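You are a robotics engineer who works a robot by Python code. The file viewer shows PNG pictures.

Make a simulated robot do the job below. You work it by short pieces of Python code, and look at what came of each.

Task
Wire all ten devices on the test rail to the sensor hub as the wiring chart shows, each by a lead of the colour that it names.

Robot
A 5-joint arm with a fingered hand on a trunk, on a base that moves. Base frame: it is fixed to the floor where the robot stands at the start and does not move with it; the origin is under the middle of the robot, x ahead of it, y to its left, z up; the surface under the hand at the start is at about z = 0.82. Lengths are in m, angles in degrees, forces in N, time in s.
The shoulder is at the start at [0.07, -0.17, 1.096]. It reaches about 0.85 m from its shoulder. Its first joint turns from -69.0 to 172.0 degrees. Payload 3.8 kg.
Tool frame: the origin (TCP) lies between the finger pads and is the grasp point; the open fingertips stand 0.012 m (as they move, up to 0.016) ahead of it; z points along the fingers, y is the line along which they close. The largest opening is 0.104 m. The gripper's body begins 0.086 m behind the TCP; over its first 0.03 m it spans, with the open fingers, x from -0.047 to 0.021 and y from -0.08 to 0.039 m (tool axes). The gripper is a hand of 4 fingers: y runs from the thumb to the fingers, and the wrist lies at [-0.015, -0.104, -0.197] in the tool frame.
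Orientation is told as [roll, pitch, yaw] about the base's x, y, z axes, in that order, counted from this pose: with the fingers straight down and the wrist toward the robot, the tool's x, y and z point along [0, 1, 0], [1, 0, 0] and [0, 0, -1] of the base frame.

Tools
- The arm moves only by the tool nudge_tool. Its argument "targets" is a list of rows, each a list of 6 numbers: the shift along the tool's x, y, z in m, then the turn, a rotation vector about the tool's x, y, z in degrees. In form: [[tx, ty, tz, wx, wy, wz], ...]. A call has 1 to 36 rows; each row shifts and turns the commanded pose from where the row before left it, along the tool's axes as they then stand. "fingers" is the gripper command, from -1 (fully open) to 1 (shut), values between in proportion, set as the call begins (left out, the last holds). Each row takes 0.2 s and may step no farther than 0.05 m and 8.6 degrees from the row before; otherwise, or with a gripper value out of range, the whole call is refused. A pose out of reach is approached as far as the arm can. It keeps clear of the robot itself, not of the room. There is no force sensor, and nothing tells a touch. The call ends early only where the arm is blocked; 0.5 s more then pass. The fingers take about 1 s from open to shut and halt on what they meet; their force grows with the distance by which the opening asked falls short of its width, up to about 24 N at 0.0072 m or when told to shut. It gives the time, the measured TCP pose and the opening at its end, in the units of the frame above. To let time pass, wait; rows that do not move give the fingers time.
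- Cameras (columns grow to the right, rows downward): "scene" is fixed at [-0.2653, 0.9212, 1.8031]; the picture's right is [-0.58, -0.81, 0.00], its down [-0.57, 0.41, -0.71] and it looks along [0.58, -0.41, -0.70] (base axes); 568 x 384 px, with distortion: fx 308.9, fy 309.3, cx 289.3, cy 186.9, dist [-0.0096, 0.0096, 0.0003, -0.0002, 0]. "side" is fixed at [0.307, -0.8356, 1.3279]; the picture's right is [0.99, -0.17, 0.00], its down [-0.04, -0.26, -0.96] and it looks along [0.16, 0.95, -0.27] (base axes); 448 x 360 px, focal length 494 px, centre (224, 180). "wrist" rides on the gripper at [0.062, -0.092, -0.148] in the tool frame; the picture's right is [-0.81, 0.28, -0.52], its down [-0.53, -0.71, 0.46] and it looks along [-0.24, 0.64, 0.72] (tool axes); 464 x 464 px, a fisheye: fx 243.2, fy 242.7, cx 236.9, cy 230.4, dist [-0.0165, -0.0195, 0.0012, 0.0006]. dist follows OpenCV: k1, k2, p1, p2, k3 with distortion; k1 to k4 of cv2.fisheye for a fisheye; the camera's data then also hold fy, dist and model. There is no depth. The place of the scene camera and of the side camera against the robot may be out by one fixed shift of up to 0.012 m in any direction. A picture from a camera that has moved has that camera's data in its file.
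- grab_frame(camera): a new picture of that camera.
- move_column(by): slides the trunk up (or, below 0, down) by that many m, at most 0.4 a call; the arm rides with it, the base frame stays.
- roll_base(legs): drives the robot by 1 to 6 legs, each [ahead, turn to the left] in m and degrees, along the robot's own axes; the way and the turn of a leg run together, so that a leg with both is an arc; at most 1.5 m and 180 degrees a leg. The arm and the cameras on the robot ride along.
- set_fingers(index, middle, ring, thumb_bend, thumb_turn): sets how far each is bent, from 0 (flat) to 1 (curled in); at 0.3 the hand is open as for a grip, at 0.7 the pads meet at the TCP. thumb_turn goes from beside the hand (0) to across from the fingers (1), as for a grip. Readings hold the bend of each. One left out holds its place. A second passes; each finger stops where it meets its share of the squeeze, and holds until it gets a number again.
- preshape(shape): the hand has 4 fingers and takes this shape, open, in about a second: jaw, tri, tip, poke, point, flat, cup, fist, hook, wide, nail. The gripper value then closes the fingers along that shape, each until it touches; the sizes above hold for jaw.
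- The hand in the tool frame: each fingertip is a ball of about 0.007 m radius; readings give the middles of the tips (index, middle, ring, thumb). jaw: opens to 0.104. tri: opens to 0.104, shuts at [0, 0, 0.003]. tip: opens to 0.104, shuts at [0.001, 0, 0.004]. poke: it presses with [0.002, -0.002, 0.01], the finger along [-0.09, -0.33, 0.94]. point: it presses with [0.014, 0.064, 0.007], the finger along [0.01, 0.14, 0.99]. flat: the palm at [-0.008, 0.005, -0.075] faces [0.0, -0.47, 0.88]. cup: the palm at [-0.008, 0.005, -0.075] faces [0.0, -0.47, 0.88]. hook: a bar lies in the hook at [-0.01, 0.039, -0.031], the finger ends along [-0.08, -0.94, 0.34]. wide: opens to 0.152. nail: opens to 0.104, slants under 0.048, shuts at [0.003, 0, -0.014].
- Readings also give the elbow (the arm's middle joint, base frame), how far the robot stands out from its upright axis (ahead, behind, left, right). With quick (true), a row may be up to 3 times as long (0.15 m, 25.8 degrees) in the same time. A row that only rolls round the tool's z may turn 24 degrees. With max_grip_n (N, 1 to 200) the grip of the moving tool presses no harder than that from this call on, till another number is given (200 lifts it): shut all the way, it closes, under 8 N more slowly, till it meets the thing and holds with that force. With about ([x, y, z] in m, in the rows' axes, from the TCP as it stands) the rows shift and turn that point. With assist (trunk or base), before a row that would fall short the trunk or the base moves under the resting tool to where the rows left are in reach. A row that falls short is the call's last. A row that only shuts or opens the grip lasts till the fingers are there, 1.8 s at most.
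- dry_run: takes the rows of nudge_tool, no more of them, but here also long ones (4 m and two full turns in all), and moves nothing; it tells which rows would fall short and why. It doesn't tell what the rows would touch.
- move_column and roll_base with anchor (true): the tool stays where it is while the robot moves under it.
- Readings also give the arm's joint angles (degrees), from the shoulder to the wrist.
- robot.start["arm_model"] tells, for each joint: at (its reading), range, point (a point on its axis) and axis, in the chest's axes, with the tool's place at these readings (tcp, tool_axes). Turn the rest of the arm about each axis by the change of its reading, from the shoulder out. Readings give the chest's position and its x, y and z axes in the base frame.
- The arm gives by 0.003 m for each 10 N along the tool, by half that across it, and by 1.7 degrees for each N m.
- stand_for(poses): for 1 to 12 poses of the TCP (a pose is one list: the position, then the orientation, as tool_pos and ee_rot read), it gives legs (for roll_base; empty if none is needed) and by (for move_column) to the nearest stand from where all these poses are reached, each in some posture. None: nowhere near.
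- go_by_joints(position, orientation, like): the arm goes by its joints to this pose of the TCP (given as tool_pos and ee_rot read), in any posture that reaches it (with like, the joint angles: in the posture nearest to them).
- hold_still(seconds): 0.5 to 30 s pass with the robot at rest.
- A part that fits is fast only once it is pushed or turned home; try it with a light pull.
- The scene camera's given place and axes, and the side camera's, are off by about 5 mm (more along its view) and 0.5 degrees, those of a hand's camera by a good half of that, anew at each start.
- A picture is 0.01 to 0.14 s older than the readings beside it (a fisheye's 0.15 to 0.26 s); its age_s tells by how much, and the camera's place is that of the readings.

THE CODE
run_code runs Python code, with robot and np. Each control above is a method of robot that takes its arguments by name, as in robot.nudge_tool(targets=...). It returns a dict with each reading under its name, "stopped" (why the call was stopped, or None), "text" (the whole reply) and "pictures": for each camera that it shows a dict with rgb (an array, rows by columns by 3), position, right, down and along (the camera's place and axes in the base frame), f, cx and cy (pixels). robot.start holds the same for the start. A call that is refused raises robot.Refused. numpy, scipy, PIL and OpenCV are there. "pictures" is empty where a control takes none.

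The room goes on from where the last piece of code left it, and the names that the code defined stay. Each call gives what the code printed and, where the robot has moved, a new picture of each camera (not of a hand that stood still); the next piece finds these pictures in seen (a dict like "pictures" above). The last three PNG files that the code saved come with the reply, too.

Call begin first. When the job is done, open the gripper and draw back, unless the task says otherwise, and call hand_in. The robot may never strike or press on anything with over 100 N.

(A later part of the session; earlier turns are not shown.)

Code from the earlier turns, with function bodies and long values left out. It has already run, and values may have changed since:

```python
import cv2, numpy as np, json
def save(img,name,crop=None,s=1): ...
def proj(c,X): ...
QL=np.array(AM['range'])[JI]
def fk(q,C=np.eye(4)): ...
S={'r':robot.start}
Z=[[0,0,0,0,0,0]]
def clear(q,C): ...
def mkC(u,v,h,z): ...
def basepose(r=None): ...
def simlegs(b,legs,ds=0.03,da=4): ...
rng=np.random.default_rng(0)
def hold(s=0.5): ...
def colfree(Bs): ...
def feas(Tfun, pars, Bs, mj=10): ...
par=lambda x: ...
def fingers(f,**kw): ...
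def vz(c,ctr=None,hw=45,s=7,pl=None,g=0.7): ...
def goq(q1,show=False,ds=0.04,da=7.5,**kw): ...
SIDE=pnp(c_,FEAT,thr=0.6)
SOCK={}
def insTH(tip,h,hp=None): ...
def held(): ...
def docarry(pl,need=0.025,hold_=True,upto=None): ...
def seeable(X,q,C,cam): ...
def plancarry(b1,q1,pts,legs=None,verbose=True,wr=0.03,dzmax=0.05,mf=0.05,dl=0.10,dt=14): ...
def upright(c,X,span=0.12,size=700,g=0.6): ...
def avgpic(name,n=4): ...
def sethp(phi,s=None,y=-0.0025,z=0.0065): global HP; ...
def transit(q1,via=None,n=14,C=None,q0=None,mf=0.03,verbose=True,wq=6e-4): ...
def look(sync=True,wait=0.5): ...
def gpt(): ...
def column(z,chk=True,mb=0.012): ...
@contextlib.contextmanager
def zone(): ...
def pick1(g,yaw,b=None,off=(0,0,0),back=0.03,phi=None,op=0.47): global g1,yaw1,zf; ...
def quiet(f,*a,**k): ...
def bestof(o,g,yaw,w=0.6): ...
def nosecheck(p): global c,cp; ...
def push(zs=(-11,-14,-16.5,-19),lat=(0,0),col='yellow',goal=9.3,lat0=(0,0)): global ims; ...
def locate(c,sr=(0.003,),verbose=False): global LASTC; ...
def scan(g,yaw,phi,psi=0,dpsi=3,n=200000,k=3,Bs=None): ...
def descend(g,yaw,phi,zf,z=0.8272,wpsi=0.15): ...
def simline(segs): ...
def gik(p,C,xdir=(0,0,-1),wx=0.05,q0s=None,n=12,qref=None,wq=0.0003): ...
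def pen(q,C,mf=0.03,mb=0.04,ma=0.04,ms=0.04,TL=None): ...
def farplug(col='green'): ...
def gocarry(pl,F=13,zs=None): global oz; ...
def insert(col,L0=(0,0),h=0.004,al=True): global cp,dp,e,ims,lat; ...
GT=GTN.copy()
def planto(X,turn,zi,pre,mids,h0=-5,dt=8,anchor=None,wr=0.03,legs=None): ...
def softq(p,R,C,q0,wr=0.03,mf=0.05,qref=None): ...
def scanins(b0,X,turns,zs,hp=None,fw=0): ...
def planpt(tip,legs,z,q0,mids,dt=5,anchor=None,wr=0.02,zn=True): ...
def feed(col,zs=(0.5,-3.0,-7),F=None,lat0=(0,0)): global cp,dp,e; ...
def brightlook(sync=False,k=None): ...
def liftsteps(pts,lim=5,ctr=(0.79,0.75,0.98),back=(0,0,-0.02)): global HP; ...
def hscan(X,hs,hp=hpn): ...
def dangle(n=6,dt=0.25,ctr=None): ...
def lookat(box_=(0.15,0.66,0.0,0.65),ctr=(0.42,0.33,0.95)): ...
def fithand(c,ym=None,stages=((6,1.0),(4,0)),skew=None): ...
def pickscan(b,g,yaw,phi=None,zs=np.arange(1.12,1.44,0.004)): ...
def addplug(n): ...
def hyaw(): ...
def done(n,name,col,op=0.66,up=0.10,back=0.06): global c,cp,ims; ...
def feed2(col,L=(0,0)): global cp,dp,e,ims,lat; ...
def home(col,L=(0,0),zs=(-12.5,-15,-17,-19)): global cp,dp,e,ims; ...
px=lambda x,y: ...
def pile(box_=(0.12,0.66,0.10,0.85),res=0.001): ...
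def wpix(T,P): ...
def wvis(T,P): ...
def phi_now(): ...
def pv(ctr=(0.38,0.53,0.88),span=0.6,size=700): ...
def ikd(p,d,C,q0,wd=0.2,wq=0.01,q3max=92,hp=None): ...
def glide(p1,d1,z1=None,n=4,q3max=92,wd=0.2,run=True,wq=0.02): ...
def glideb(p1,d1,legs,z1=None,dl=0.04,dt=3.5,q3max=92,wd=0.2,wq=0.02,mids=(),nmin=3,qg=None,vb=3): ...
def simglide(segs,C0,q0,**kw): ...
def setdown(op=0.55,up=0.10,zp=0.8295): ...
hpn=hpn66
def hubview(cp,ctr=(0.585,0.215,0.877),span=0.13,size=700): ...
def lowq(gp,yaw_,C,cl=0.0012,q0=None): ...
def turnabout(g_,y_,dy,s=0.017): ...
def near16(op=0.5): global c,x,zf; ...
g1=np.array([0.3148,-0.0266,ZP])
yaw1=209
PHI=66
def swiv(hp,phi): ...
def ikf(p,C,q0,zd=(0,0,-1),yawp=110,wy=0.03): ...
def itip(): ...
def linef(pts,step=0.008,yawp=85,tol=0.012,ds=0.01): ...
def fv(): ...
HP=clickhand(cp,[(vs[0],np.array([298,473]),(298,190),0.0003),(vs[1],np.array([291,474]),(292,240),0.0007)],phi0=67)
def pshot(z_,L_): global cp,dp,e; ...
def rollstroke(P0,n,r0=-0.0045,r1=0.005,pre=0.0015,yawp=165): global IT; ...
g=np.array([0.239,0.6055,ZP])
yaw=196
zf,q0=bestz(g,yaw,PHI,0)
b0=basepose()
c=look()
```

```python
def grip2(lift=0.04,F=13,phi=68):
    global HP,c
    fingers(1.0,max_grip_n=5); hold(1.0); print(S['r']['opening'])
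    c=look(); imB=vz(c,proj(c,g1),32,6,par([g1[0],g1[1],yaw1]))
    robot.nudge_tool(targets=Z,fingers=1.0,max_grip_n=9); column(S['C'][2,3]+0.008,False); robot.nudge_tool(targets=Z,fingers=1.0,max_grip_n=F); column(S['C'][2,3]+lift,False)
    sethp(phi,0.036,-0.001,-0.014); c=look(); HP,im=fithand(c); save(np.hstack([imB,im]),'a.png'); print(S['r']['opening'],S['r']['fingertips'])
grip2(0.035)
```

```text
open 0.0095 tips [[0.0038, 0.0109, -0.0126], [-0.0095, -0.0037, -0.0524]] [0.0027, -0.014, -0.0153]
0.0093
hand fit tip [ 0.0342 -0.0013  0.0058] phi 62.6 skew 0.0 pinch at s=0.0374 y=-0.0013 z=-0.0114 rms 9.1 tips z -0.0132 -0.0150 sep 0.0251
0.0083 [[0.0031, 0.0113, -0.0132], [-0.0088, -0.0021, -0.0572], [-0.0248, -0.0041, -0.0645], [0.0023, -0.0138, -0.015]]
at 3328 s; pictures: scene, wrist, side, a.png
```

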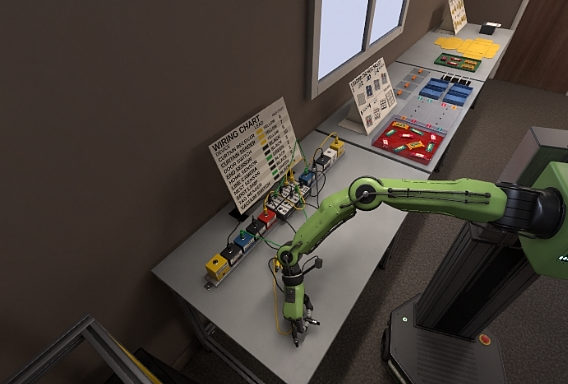

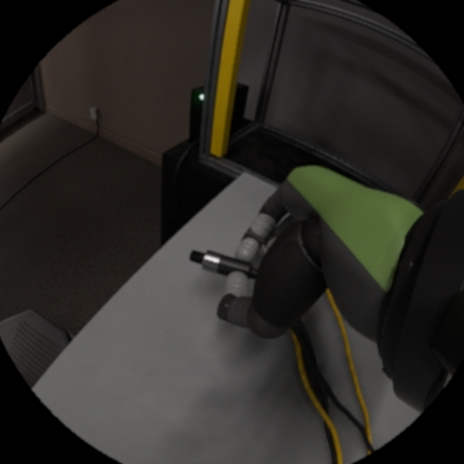

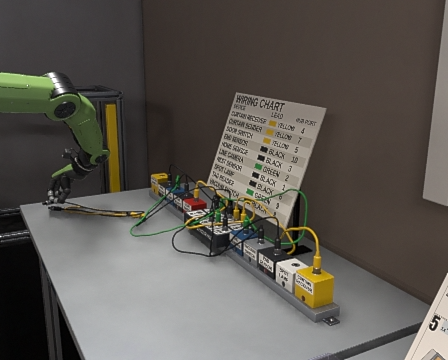

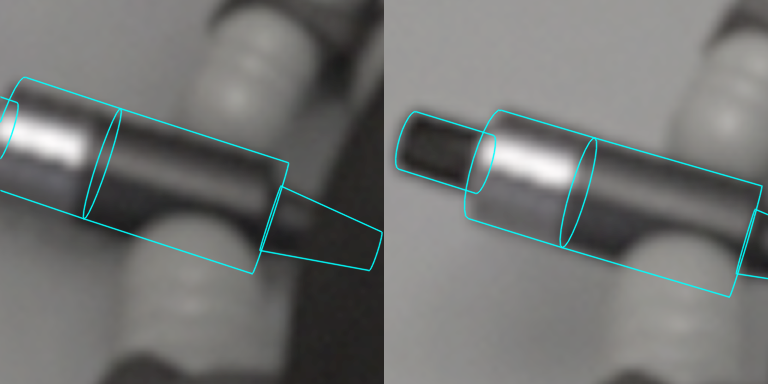

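```python
b0=basepose(); legs=[[0,90-b0[2]]]; b1=np.r_[simlegs(b0,legs)[-1][:3],1.34]
tip_=np.array([0.38,0.53,1.15])
hs,q=feas(lambda h:insTH(tip_,h),np.arange(-60,20,4),b1[None],mj=4); q=q[0]; print(hs,q.round(0))
with zone(): pl=plancarry(b1,q,[S['Tc'][:3,3],(0.28,0.58,0.98),fk(q,mkC(*b1))[:3,3]],legs=legs,dt=2.0,mf=0.03,wr=0.02)
```

```text
[-21.7486] [ 11.  65. 110. -97.  -0.]
0 [ 0.   -1.84] z 1.25 [-49.  87.  56.  50. 102.] [0.24 0.61 0.86] [0.25 0.6  0.87] rot 5 d [-0.9 -0.3 -0.1] clr 0.045
1 [ 0.   -1.84] z 1.26 [-47.  87.  57.  50.  94.] [0.24 0.62 0.88] [0.26 0.6  0.89] rot 16 d [-0.9 -0.4 -0.2] clr 0.060
2 [ 0.   -1.84] z 1.27 [-44.  88.  58.  49.  87.] [0.26 0.62 0.9 ] [0.27 0.61 0.91] rot 26 d [-0.9 -0.4 -0.3] clr 0.077
3 [ 0.   -1.84] z 1.28 [-41.  88.  60.  46.  80.] [0.27 0.63 0.92] [0.28 0.62 0.93] rot 35 d [-0.8 -0.4 -0.4] clr 0.095
4 [ 0.   -1.84] z 1.29 [-36.  86. 104. -57.  55.] [0.29 0.64 0.95] [0.31 0.62 0.96] rot 40 d [-0.2  0.1 -1. ] clr 0.087
5 [ 0.   -1.84] z 1.30 [-30.  83. 108. -67.  47.] [0.31 0.62 0.99] [0.33 0.6  1.  ] rot 39 d [-0.1  0.1 -1. ] clr 0.141
6 [ 0.   -1.84] z 1.30 [-23.  80. 110. -75.  38.] [0.33 0.6  1.03] [0.34 0.59 1.04] rot 34 d [-0.1  0.1 -1. ] clr 0.181
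7 [ 0.   -1.84] z 1.31 [-16.  77. 111. -81.  30.] [0.34 0.59 1.06] [0.36 0.57 1.07] rot 29 d [-0.   0.1 -1. ] clr 0.217
8 [ 0.   -1.84] z 1.32 [ -9.  74. 112. -86.  21.] [0.35 0.57 1.1 ] [0.37 0.55 1.11] rot 22 d [ 0.   0.1 -1. ] clr 0.220
9 [ 0.   -1.84] z 1.33 [ -1.  70. 111. -91.  13.] [0.37 0.56 1.13] [0.38 0.54 1.14] rot 14 d [ 0.  0. -1.] clr 0.225
10 [ 0.   -1.84] z 1.34 [  7.  66. 110. -95.   4.] [0.38 0.54 1.16] [0.39 0.52 1.17] rot 5 d [ 0.  0. -1.] clr 0.232
steps 11 worst 0.045 last 0.241 dq [ 4. -2. -1. -2. -4.] box [0.24 0.52 0.86] [0.39 0.67 1.17]
at 3328 s; pictures: none, as the robot has not moved
```

```python
docarry(pl,0.025,upto=4)
with zone(): qs,mc=transit(pl['plan'][0][0],n=14,wq=3e-4)
print(mc, np.abs(np.diff(qs,axis=0)).max())
```

```text
t 3338.0 stop None tcp [0.2824 0.6133 0.9306] open 0.0085 q [-40.8  87.9  59.8  46.8  79.8] chest [-0.2193  0.1004  1.277 ] hd 102.85
   [-42.  89.  61.  45.  78.] [0.28 0.61 0.95] d [-0.8 -0.4 -0.4] z [-0.2  0.2 -1. ]
   [-42.  91.  62.  44.  76.] [0.28 0.62 0.95] d [-0.8 -0.4 -0.5] z [-0.1  0.2 -1. ]
   [-42.  92.  62.  42.  73.] [0.28 0.63 0.95] d [-0.7 -0.4 -0.5] z [-0.1  0.2 -1. ]
   [-42.  92.  63.  40.  71.] [0.28 0.63 0.95] d [-0.7 -0.4 -0.6] z [-0.   0.2 -1. ]
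   [-36.  86. 104. -57.  55.] [0.28 0.64 0.96] d [-0.2  0.1 -1. ] z [ 0.7  0.1 -0.7]
   [-36.  86. 104. -57.  55.] [0.28 0.64 0.96] d [-0.2  0.1 -1. ] z [ 0.7  0.1 -0.7]
transit clear 0.098 self 0.284
0.09757614227667227 95.66050944508046
at 3338 s; pictures: scene, wrist, side
```

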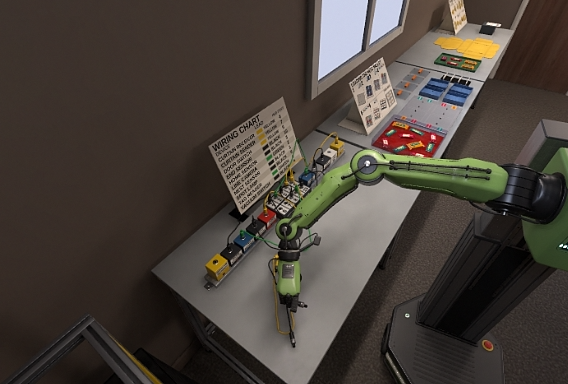

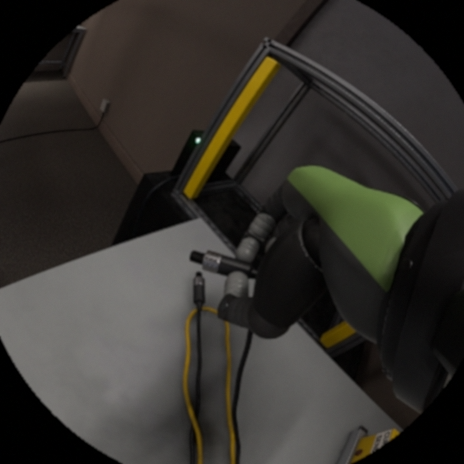

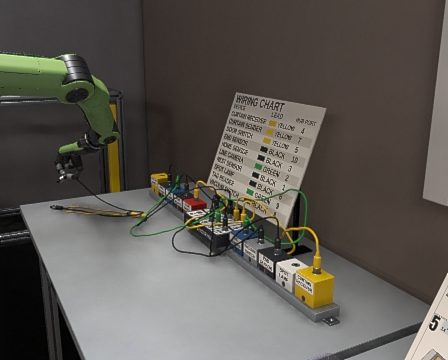

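```python
qa=S['q'].copy(); qb=pl['plan'][0][0]
tr=[(fk(qa+(qb-qa)*t,S['C'])@np.r_[GT,1])[:3] for t in np.linspace(0,1,9)]; print(np.round(tr,3)); 
dev=np.abs(np.array(tr)-tr[0]).max(); print(dev)
if dev<0.08:
    goq(qb,ds=0.012,da=4); print(held(),S['r']['opening'])
    docarry(pl,0.025); goq(pl['q1'],ds=0.015,da=4); hold(1.0); print(gpt())
    c=look(); save(pv((0.38,0.53,1.0),0.7,700),'a.png')
```

```text
[[0.284 0.609 0.944]
 [0.284 0.629 0.931]
 [0.284 0.645 0.922]
 [0.285 0.656 0.918]
 [0.285 0.662 0.917]
 [0.285 0.663 0.921]
 [0.285 0.659 0.929]
 [0.284 0.649 0.941]
 [0.282 0.635 0.955]]
0.05370924793536613
True 0.0083
trunk moved 0.00370340909090916
t 3359.2 stop None tcp [0.3933 0.5213 1.1741] open 0.0073 q [  7.7  66.3 110.2 -95.2   3.8] chest [-0.22    0.1     1.3397] hd 89.74
[0.3786 0.5305 1.1869]
at 3361 s; pictures: scene, wrist, side, a.png
```

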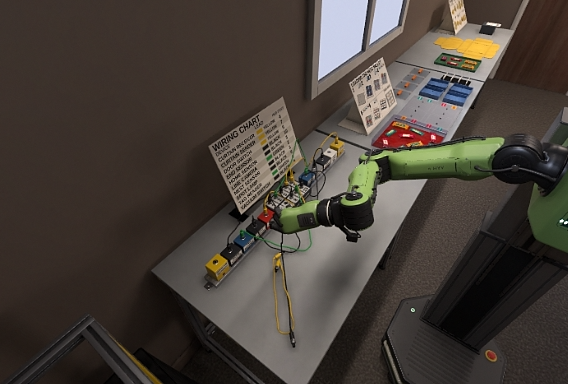

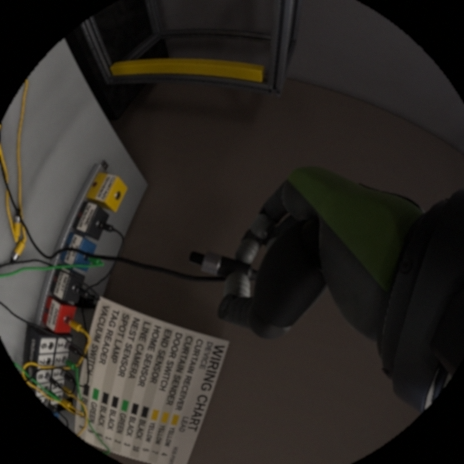

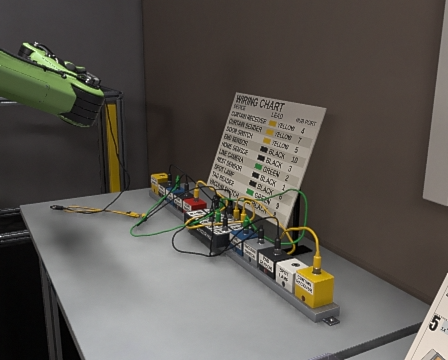

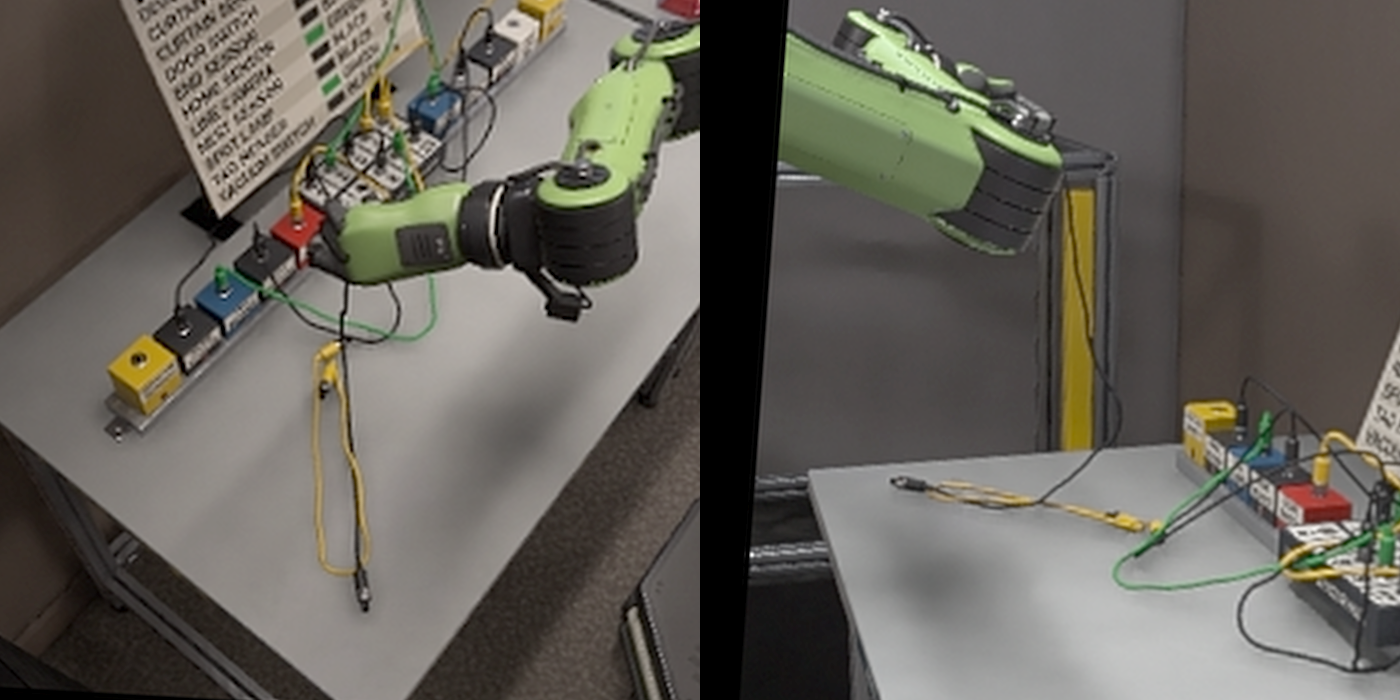

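```python
ims=[]
def shot(ctr=(0.37,0.54,0.9),span=0.42,size=450): return np.vstack([upright(avgpic('scene',2),np.array(ctr),span,size,0.75)['rgb'],upright(avgpic('side',2),np.array(ctr),span,size,0.7)['rgb']])
for z_ in (1.39,1.44,1.48):
    column(z_-0.025,False); column(z_,False); hold(0.5); ims.append(shot()); print(gpt(),S['r']['opening'])
save(np.hstack(ims),'a.png')
```

```text
[0.3788 0.5305 1.2379] 0.0073
[0.3788 0.5305 1.2866] 0.0073
[0.3788 0.5305 1.3269] 0.0073
at 3369 s; pictures: scene, wrist, side, a.png
```

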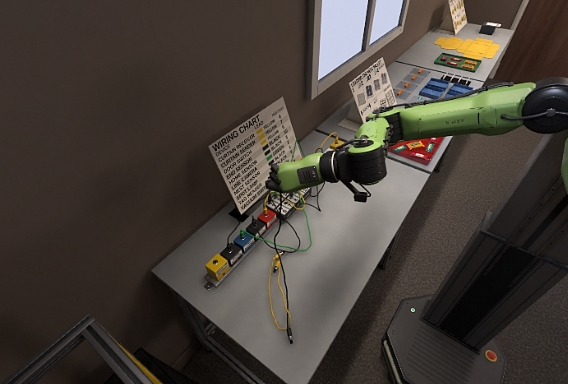

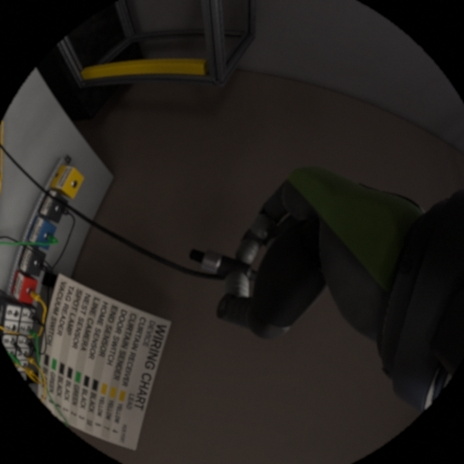

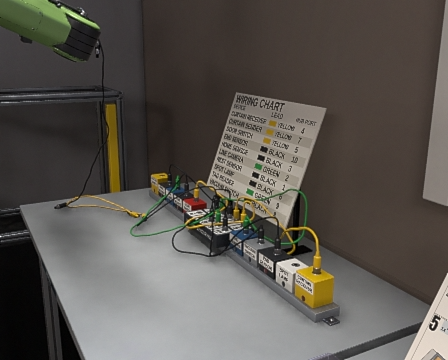

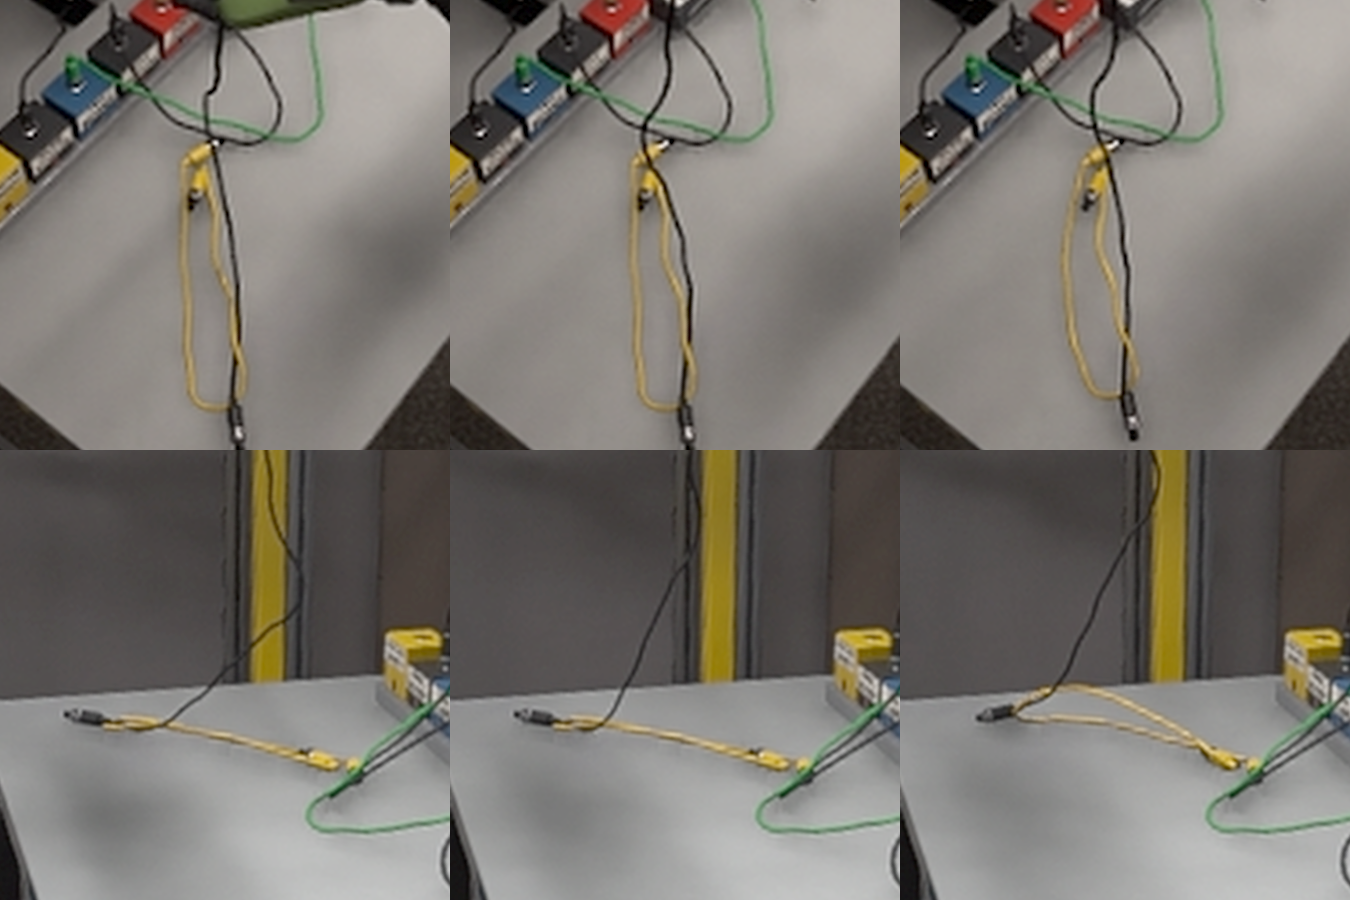

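```python
hpn=HP
pl_=glide((0.38,0.53,1.48),(0,0,-1),n=6,q3max=106,wd=0.1,run=False)
```

```text
z 1.48 [  8.  70. 113. -95.   2.] [0.379 0.53  1.352] [ 0.09  0.02 -1.  ] clr 0.262
z 1.48 [  8.  73. 114. -95.   2.] [0.379 0.53  1.378] [ 0.14  0.04 -0.99] clr 0.269
z 1.48 [  9.  75. 116. -95.   2.] [0.379 0.53  1.403] [ 0.19  0.05 -0.98] clr 0.273
z 1.48 [ 11.  77. 116. -95.   0.] [0.38  0.53  1.429] [ 0.23  0.06 -0.97] clr 0.276
z 1.48 [ 13.  78. 117. -95.  -2.] [0.38  0.53  1.454] [ 0.26  0.07 -0.96] clr 0.278
z 1.48 [ 17.  78. 117. -95.  -6.] [0.38 0.53 1.48] [ 0.28  0.09 -0.96] clr 0.278
at 3369 s; pictures: none, as the robot has not moved
```

```python
ims=[]
for k,(q,z,_) in enumerate(pl_[:4]):
    goq(q,ds=0.006,da=2); hold(0.8); ims.append(shot((0.33,0.57,0.88),0.36,450)); print(gpt(),S['r']['opening'])
save(np.hstack(ims),'a.png')
```

```text
[0.3791 0.5305 1.3524] 0.0073
[0.3793 0.5304 1.3779] 0.0073
[0.3795 0.5304 1.4034] 0.0073
[0.3797 0.5303 1.4289] 0.0073
at 3378 s; pictures: scene, wrist, side, a.png
```

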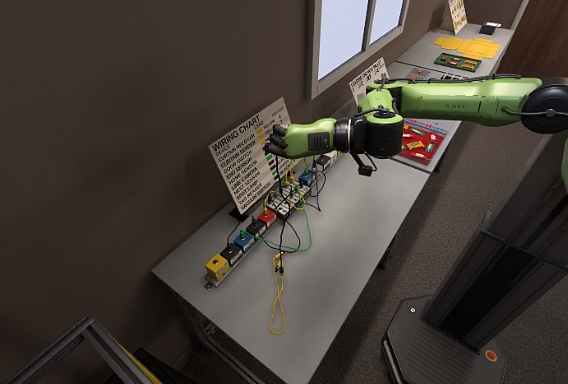

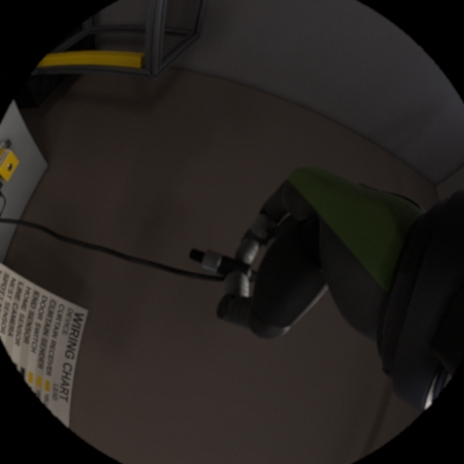

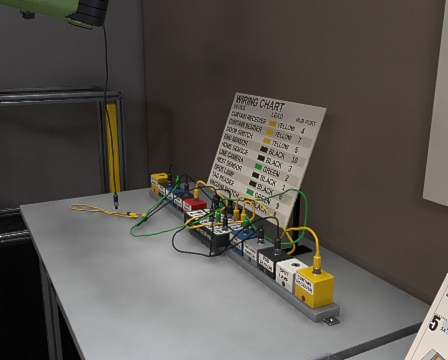

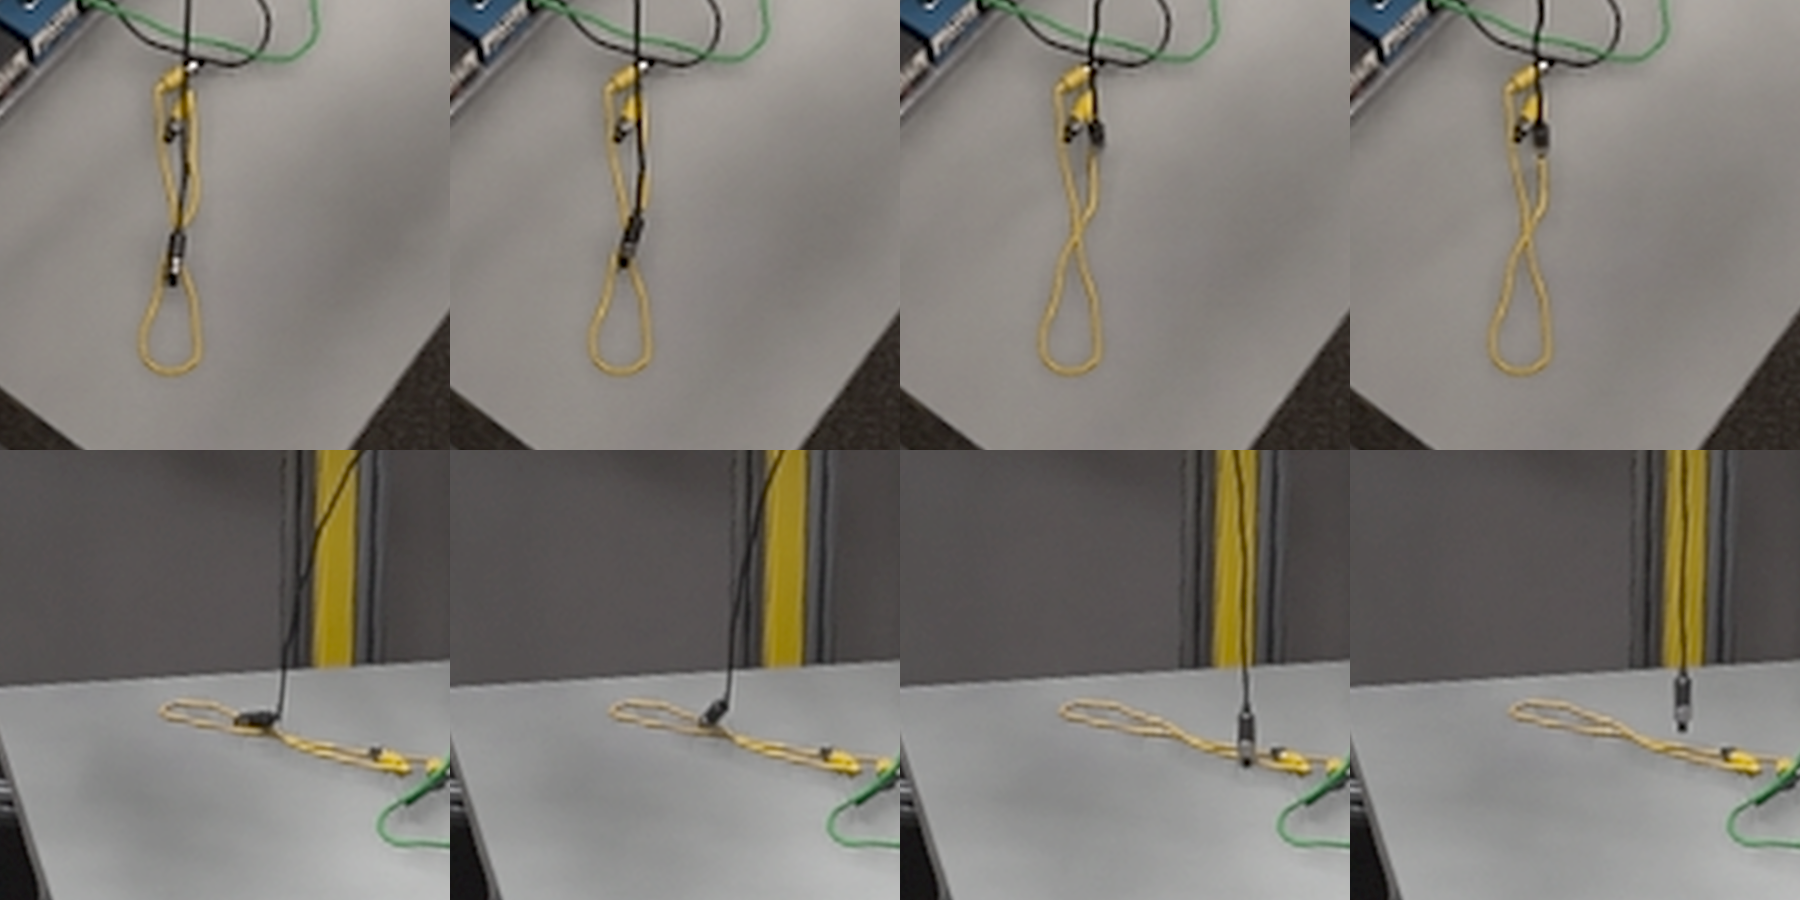

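```python
sethp(66,0.037,-0.001,-0.013); c=look(); HP,im=fithand(c); save(im,'a.png'); hpn=HP
X=SOCK['SPOT'].copy()
res=[]
for v_ in (-0.30,-0.35,-0.40,-0.45,-0.50):
  for hd in (60,65,70,75,80):
    zs=np.array([1.08,1.14,1.2,1.26]); Bs=np.tile(np.r_[-0.22,v_,hd,0],(len(zs),1)); Bs[:,3]=zs
    hs,q=feas(lambda h:insTH(X+[0,0,-0.01],h),np.arange(-30,31,4),Bs,mj=6); h2,_=feas(lambda h:insTH(X+[0,0,0.03],h),np.arange(-45,46,4),Bs,mj=5)
    for z,h,qq,hh,B in zip(zs,hs,q,h2,Bs):
        if np.isnan(h) or np.isnan(hh) or not -12<h<10: continue
        C=mkC(*B); cl=clear(qq,C); res.append((v_,hd,z,round(h),round(hh-h,1),qq.round(0).tolist(),round(cl['f'][0],4),cl['f'][1],round(cl['b'][0],3),round(cl['a'][0],3),round(seeable(X+[0,0,-0.006],qq,C,SIDE),3),round(colfree(B)[0],3)))
for r_ in res: print(*r_)
```

```text
hand fit tip [ 0.036  -0.0021  0.0019] phi 71.9 skew 0.0 pinch at s=0.0369 y=-0.0021 z=-0.0096 rms 3.2 tips z -0.0129 -0.0146 sep 0.0238
-0.3 60 1.2 -6 -5.0 [5.0, 54.0, 80.0, -24.0, -22.0] 0.0082 yR 0.047 0.059 0.008 0.308
-0.3 60 1.26 -2 -2.2 [6.0, 49.0, 69.0, -11.0, -29.0] 0.0081 yR 0.048 0.079 0.008 0.308
-0.35 60 1.2 -8 -3.2 [16.0, 45.0, 76.0, -28.0, -34.0] 0.0083 yR 0.046 0.033 0.008 0.308
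-0.35 60 1.26 -4 -2.2 [16.0, 41.0, 65.0, -15.0, -38.0] 0.0081 yR 0.047 0.07 0.008 0.308
-0.35 65 1.14 -11 -6.1 [9.0, 59.0, 85.0, -39.0, -18.0] 0.008 plugEND 0.045 0.026 0.008 0.298
-0.35 65 1.2 -2 -5.5 [4.0, 57.0, 77.0, -21.0, -20.0] 0.0081 yR 0.048 0.065 0.008 0.298
-0.35 65 1.26 1 -2.0 [6.0, 50.0, 66.0, -8.0, -27.0] 0.008 yR 0.049 0.079 0.007 0.298
-0.4 60 1.14 -10 -2.3 [28.0, 40.0, 77.0, -39.0, -43.0] 0.0084 yR 0.045 -0.022 0.008 0.308
-0.4 60 1.2 -6 -2.2 [25.0, 38.0, 69.0, -27.0, -43.0] 0.0082 yR 0.047 0.024 0.008 0.308
-0.4 60 1.26 -4 -1.7 [24.0, 35.0, 58.0, -15.0, -46.0] 0.0081 yR 0.048 0.068 0.008 0.308
-0.4 65 1.14 -10 -3.4 [20.0, 49.0, 79.0, -39.0, -32.0] 0.0084 yR 0.045 -0.003 0.008 0.298
-0.4 65 1.2 -5 -3.3 [17.0, 47.0, 72.0, -26.0, -33.0] 0.0082 yR 0.047 0.041 0.008 0.298
-0.4 65 1.26 -1 -2.2 [17.0, 43.0, 61.0, -13.0, -37.0] 0.008 yR 0.048 0.073 0.007 0.298
-0.4 70 1.14 -9 -6.4 [8.0, 61.0, 81.0, -37.0, -16.0] 0.0084 yR 0.046 0.035 0.008 0.288
-0.4 70 1.2 1 -5.9 [4.0, 58.0, 73.0, -19.0, -18.0] 0.008 yR 0.049 0.067 0.007 0.288
-0.4 70 1.26 4 -1.7 [7.0, 52.0, 61.0, -6.0, -25.0] 0.0079 yR 0.05 0.079 0.007 0.288
-0.45 60 1.08 -9 -1.3 [40.0, 35.0, 74.0, -45.0, -52.0] 0.0084 yR 0.046 -0.06 0.008 0.308
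-0.45 60 1.14 -7 -1.6 [35.0, 34.0, 69.0, -35.0, -51.0] 0.0082 yR 0.046 -0.018 0.008 0.308
-0.45 60 1.2 -5 -1.6 [33.0, 32.0, 61.0, -24.0, -51.0] 0.0081 yR 0.047 0.03 0.008 0.308
-0.45 60 1.26 -3 -1.2 [33.0, 30.0, 49.0, -12.0, -53.0] 0.0081 yR 0.048 0.074 0.008 0.308
-0.45 65 1.08 -11 -1.9 [34.0, 43.0, 76.0, -47.0, -43.0] 0.0082 plugEND 0.045 -0.054 0.008 0.298
-0.45 65 1.14 -8 -2.3 [29.0, 42.0, 72.0, -36.0, -42.0] 0.0083 yR 0.046 -0.011 0.008 0.298
-0.45 65 1.2 -4 -2.3 [26.0, 40.0, 64.0, -25.0, -42.0] 0.0081 yR 0.047 0.035 0.008 0.298
-0.45 65 1.26 -1 -1.7 [27.0, 37.0, 53.0, -12.0, -45.0] 0.008 yR 0.048 0.074 0.008 0.298
-0.45 70 1.14 -8 -3.5 [21.0, 51.0, 75.0, -37.0, -30.0] 0.0083 yR 0.046 0.006 0.008 0.288
-0.45 70 1.2 -3 -3.4 [18.0, 48.0, 67.0, -24.0, -31.0] 0.0081 yR 0.048 0.05 0.008 0.288
-0.45 70 1.26 1 -2.1 [19.0, 44.0, 55.0, -10.0, -36.0] 0.008 yR 0.049 0.075 0.007 0.288
-0.45 75 1.14 -7 -6.5 [9.0, 62.0, 77.0, -35.0, -15.0] 0.0083 yR 0.047 0.042 0.008 0.279
-0.45 75 1.2 3 -5.8 [5.0, 59.0, 68.0, -17.0, -17.0] 0.0079 yR 0.049 0.069 0.007 0.279
-0.45 75 1.26 6 -1.6 [9.0, 53.0, 56.0, -4.0, -25.0] 0.0079 yR 0.05 0.079 0.006 0.279
-0.5 60 1.08 -6 -0.9 [47.0, 29.0, 64.0, -40.0, -59.0] 0.0082 yR 0.047 -0.047 0.008 0.308
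-0.5 60 1.14 -4 -1.1 [43.0, 29.0, 59.0, -31.0, -58.0] 0.0081 yR 0.047 -0.004 0.008 0.308
-0.5 60 1.2 -2 -1.1 [41.0, 27.0, 49.0, -20.0, -58.0] 0.0081 yR 0.048 0.048 0.008 0.308
-0.5 60 1.26 -1 -0.7 [45.0, 25.0, 32.0, -5.0, -61.0] 0.008 yR 0.048 0.089 0.008 0.308
-0.5 65 1.08 -7 -1.3 [42.0, 37.0, 68.0, -42.0, -51.0] 0.0083 yR 0.046 -0.048 0.008 0.298
-0.5 65 1.14 -5 -1.6 [37.0, 36.0, 63.0, -32.0, -50.0] 0.0081 yR 0.047 -0.005 0.008 0.298
-0.5 65 1.2 -2 -1.6 [36.0, 34.0, 54.0, -21.0, -51.0] 0.0081 yR 0.048 0.044 0.008 0.298
-0.5 65 1.26 -1 -1.1 [38.0, 32.0, 40.0, -7.0, -54.0] 0.008 yR 0.048 0.082 0.007 0.298
-0.5 70 1.08 -9 -1.8 [36.0, 45.0, 71.0, -44.0, -43.0] 0.0084 yR 0.046 -0.042 0.008 0.288
-0.5 70 1.14 -5 -2.3 [31.0, 44.0, 66.0, -34.0, -41.0] 0.0082 yR 0.047 0.0 0.008 0.288
-0.5 70 1.2 -2 -2.2 [29.0, 42.0, 58.0, -22.0, -42.0] 0.0081 yR 0.048 0.047 0.008 0.288
-0.5 70 1.26 0 -1.5 [31.0, 38.0, 44.0, -8.0, -45.0] 0.008 yR 0.049 0.079 0.007 0.288
-0.5 75 1.08 -11 -2.5 [29.0, 53.0, 73.0, -46.0, -32.0] 0.0083 plugEND 0.045 -0.028 0.008 0.279
-0.5 75 1.14 -6 -3.4 [23.0, 52.0, 69.0, -34.0, -30.0] 0.0082 yR 0.047 0.015 0.008 0.279
-0.5 75 1.2 -1 -3.3 [20.0, 50.0, 61.0, -21.0, -31.0] 0.008 yR 0.048 0.058 0.007 0.279
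-0.5 75 1.26 3 -1.9 [22.0, 45.0, 48.0, -7.0, -36.0] 0.0079 yR 0.049 0.079 0.007 0.279
-0.5 80 1.14 -5 -6.1 [11.0, 63.0, 71.0, -33.0, -15.0] 0.0082 yR 0.047 0.047 0.008 0.27
-0.5 80 1.2 4 -5.6 [8.0, 60.0, 62.0, -15.0, -17.0] 0.0079 yR 0.049 0.07 0.007 0.27
-0.5 80 1.26 7 -1.4 [13.0, 53.0, 48.0, -2.0, -25.0] 0.0079 yR 0.05 0.08 0.006 0.27
at 3379 s; pictures: scene, wrist, side, a.png
```

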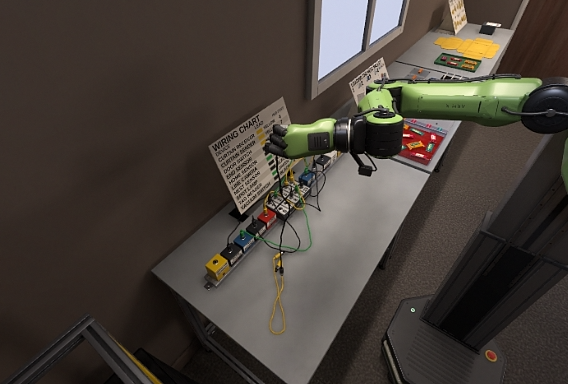

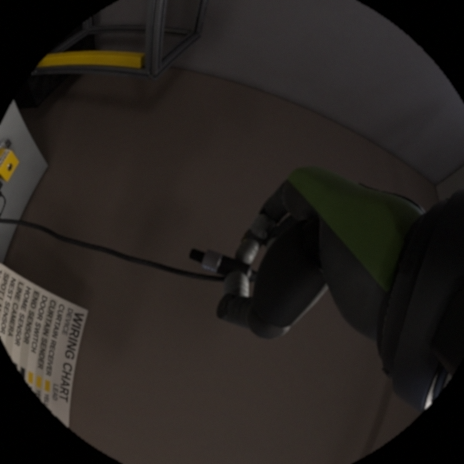

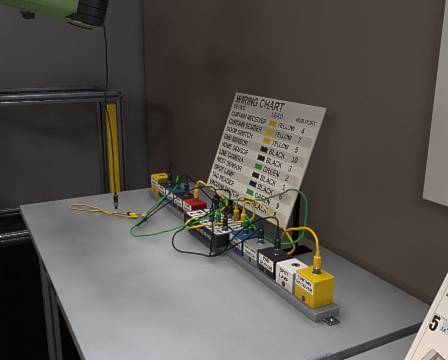

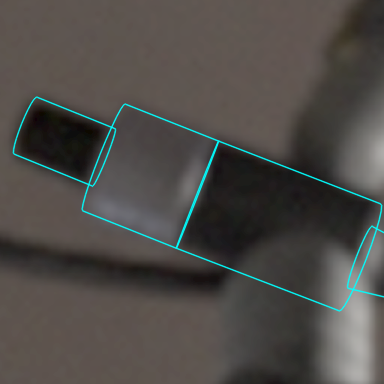

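```python
print(basepose())
pl=glideb((0.32,0.30,1.425),(0.25,0,-1),[[-0.24,0]],z1=1.48,dl=0.04,q3max=106,wd=0.05,mids=[(0.345,0.45,1.45),(0.325,0.36,1.45)],vb=1)
```

```text
[-0.2196  0.0999 89.7369  1.4806]
0 [-0.04  0.  ] z 1.48 [ 10.  78. 118. -95.  -0.] [0.37 0.53 1.43] [0.37 0.49 1.43] d [ 0.1  0.1 -1. ] zh [ 0.9 -0.2 -0.2] clr 0.277
1 [-0.04  0.  ] z 1.48 [ 10.  78. 121. -95.  -3.] [0.36 0.5  1.44] [0.36 0.46 1.44] d [ 0.1  0.1 -1. ] zh [ 1.  -0.2 -0.2] clr 0.278
2 [-0.04  0.  ] z 1.48 [ 11.  78. 124. -95.  -5.] [0.34 0.46 1.45] [0.34 0.42 1.45] d [ 0.1  0.1 -1. ] zh [ 1.  -0.1 -0.2] clr 0.278
3 [-0.04  0.  ] z 1.48 [  9.  79. 126. -95.  -6.] [0.33 0.42 1.45] [0.33 0.38 1.45] d [ 0.2  0.  -1. ] zh [ 1.  -0.1 -0.1] clr 0.279
4 [-0.04  0.  ] z 1.48 [  8.  80. 127. -94.  -6.] [0.32 0.38 1.45] [0.32 0.34 1.45] d [ 0.2  0.  -1. ] zh [ 1.  -0.1 -0.1] clr 0.280
5 [-0.04  0.  ] z 1.48 [  4.  82. 128. -93.  -4.] [0.32 0.34 1.43] [0.32 0.3  1.43] d [ 0.2 -0.  -1. ] zh [ 1.  -0.  -0.1] clr 0.280
end [-0.221 -0.14  89.737  1.48 ] [  0.  84. 128. -92.  -1.] worst 0.277 maxdq 4 box [0.32 0.3  1.43] [0.37 0.53 1.45] bf 0.048
at 3379 s; pictures: none, as the robot has not moved
```

```python
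docarry(pl,0.03); hold(2.0); print(gpt()); save(pv((0.33,0.3,1.0),0.7,600),'a.png')
pl=glideb((0.33,0.02,1.28),(0.1,0,-1),[[-0.29,0]],z1=1.42,dl=0.03,q3max=106,wd=0.05,mids=[(0.32,0.28,1.405),(0.32,0.22,1.375),(0.32,0.12,1.335)],vb=1)
```

```text
t 3396.0 stop None tcp [0.3349 0.3011 1.4267] open 0.0071 q [  1.1  83.1 127.8 -91.9  -2.5] chest [-0.2212 -0.1388  1.4791] hd 89.71
[0.3203 0.2966 1.4266]
0 [-0.03  0.  ] z 1.47 [ -1.  84. 128. -91.  -0.] [0.32 0.3  1.42] [0.32 0.27 1.41] d [ 0.2 -0.  -1. ] zh [ 1.  -0.  -0.1] clr 0.280
1 [-0.03  0.  ] z 1.47 [ -3.  84. 127. -89.   2.] [0.32 0.28 1.4 ] [0.32 0.25 1.39] d [ 0.2 -0.  -1. ] zh [ 1.   0.  -0.1] clr 0.281
2 [-0.03  0.  ] z 1.46 [ -4.  84. 127. -88.   3.] [0.32 0.25 1.38] [0.32 0.22 1.38] d [ 0.2 -0.  -1. ] zh [ 1.   0.  -0.1] clr 0.283
3 [-0.03  0.  ] z 1.46 [ -5.  85. 126. -88.   5.] [0.32 0.22 1.37] [0.32 0.19 1.37] d [ 0.2 -0.  -1. ] zh [ 1.   0.  -0.1] clr 0.283
4 [-0.03  0.  ] z 1.45 [ -6.  85. 126. -88.   6.] [0.32 0.19 1.36] [0.32 0.16 1.35] d [ 0.2 -0.  -1. ] zh [ 1.   0.  -0.2] clr 0.283
5 [-0.03  0.  ] z 1.44 [ -7.  85. 126. -87.   8.] [0.32 0.16 1.35] [0.32 0.13 1.34] d [ 0.1 -0.  -1. ] zh [ 1.   0.  -0.2] clr 0.284
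6 [-0.03  0.  ] z 1.44 [ -8.  85. 126. -87.   9.] [0.32 0.13 1.34] [0.32 0.1  1.33] d [ 0.1 -0.  -1. ] zh [ 1.   0.  -0.2] clr 0.284
7 [-0.03  0.  ] z 1.43 [-10.  85. 125. -86.  11.] [0.32 0.1  1.32] [0.32 0.07 1.31] d [ 0.1 -0.  -1. ] zh [ 1.   0.  -0.2] clr 0.284
8 [-0.03  0.  ] z 1.43 [-11.  86. 124. -84.  13.] [0.33 0.08 1.31] [0.33 0.05 1.3 ] d [ 0.1 -0.  -1. ] zh [ 1.   0.  -0.2] clr 0.277
9 [-0.03  0.  ] z 1.42 [-13.  86. 123. -83.  14.] [0.33 0.05 1.29] [0.33 0.02 1.28] d [ 0.1 -0.  -1. ] zh [ 1.   0.  -0.2] clr 0.267
end [-0.223 -0.429 89.713  1.42 ] [-14.  87. 123. -82.  16.] worst 0.267 maxdq 2 box [0.32 0.02 1.28] [0.33 0.3  1.42] bf 0.039
at 3398 s; pictures: scene, wrist, side, a.png
```

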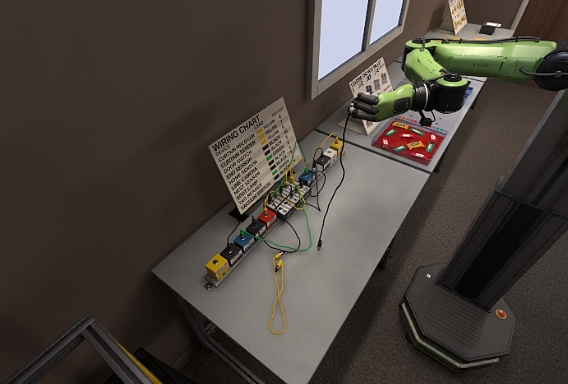

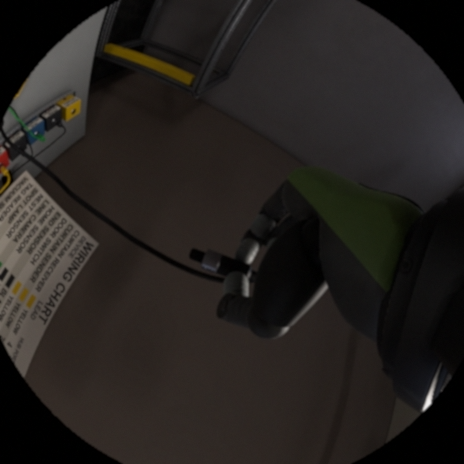

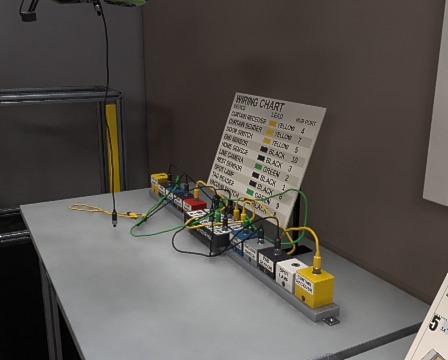

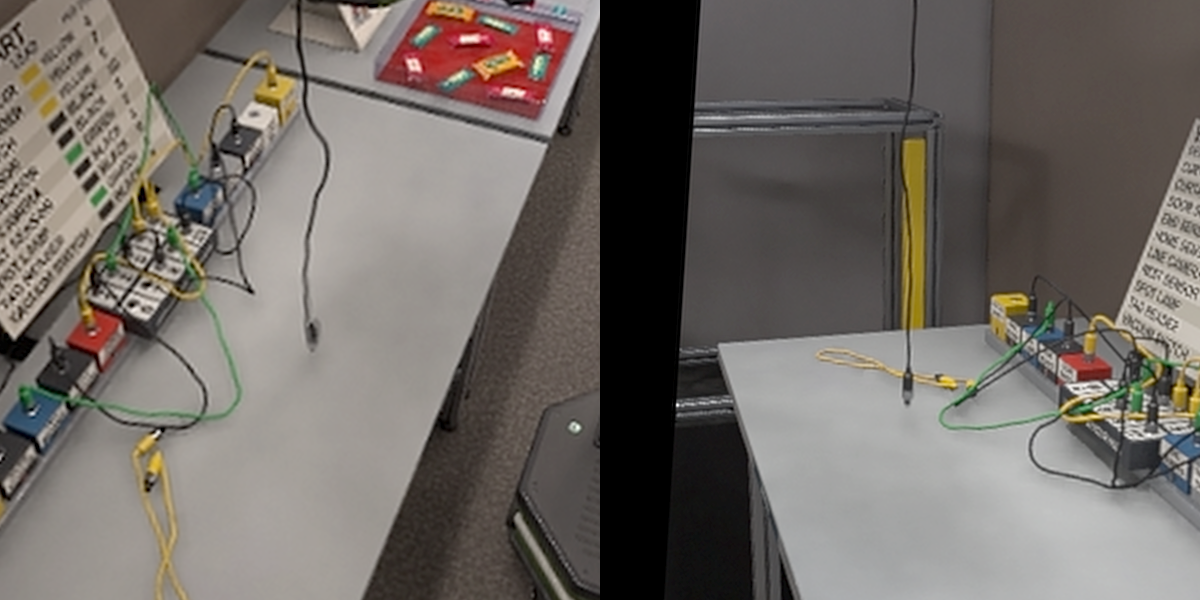

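```python
hold(2.0); docarry(pl,0.03); hold(0.5); print(gpt(),S['r']['fingertips'])
c=look(); hp,im=fithand(c); save(im,'h.png')
save(np.hstack([cv2.resize(pile((0.15,0.65,-0.15,0.45),0.001),(720,600)),upright(avgpic('side',3),np.array([0.4,0.1,0.95]),0.6,600,0.7)['rgb']]),'a.png')
```

```text
t 3433.7 stop None tcp [0.3456 0.0208 1.278 ] open 0.0071 q [-13.4  86.8 122.6 -81.7  15.3] chest [-0.2231 -0.4312  1.417 ] hd 89.64
[0.33   0.0176 1.2797] [[0.0031, 0.0098, -0.0129], [-0.0088, -0.0021, -0.0572], [-0.0248, -0.0041, -0.0645], [0.0025, -0.014, -0.0146]]
hand fit tip [ 0.0362 -0.0021  0.0015] phi 72.4 skew 0.0 pinch at s=0.0369 y=-0.0021 z=-0.0097 rms 2.5 tips z -0.0129 -0.0146 sep 0.0238
at 3435 s; pictures: scene, wrist, side, h.png, a.png
```

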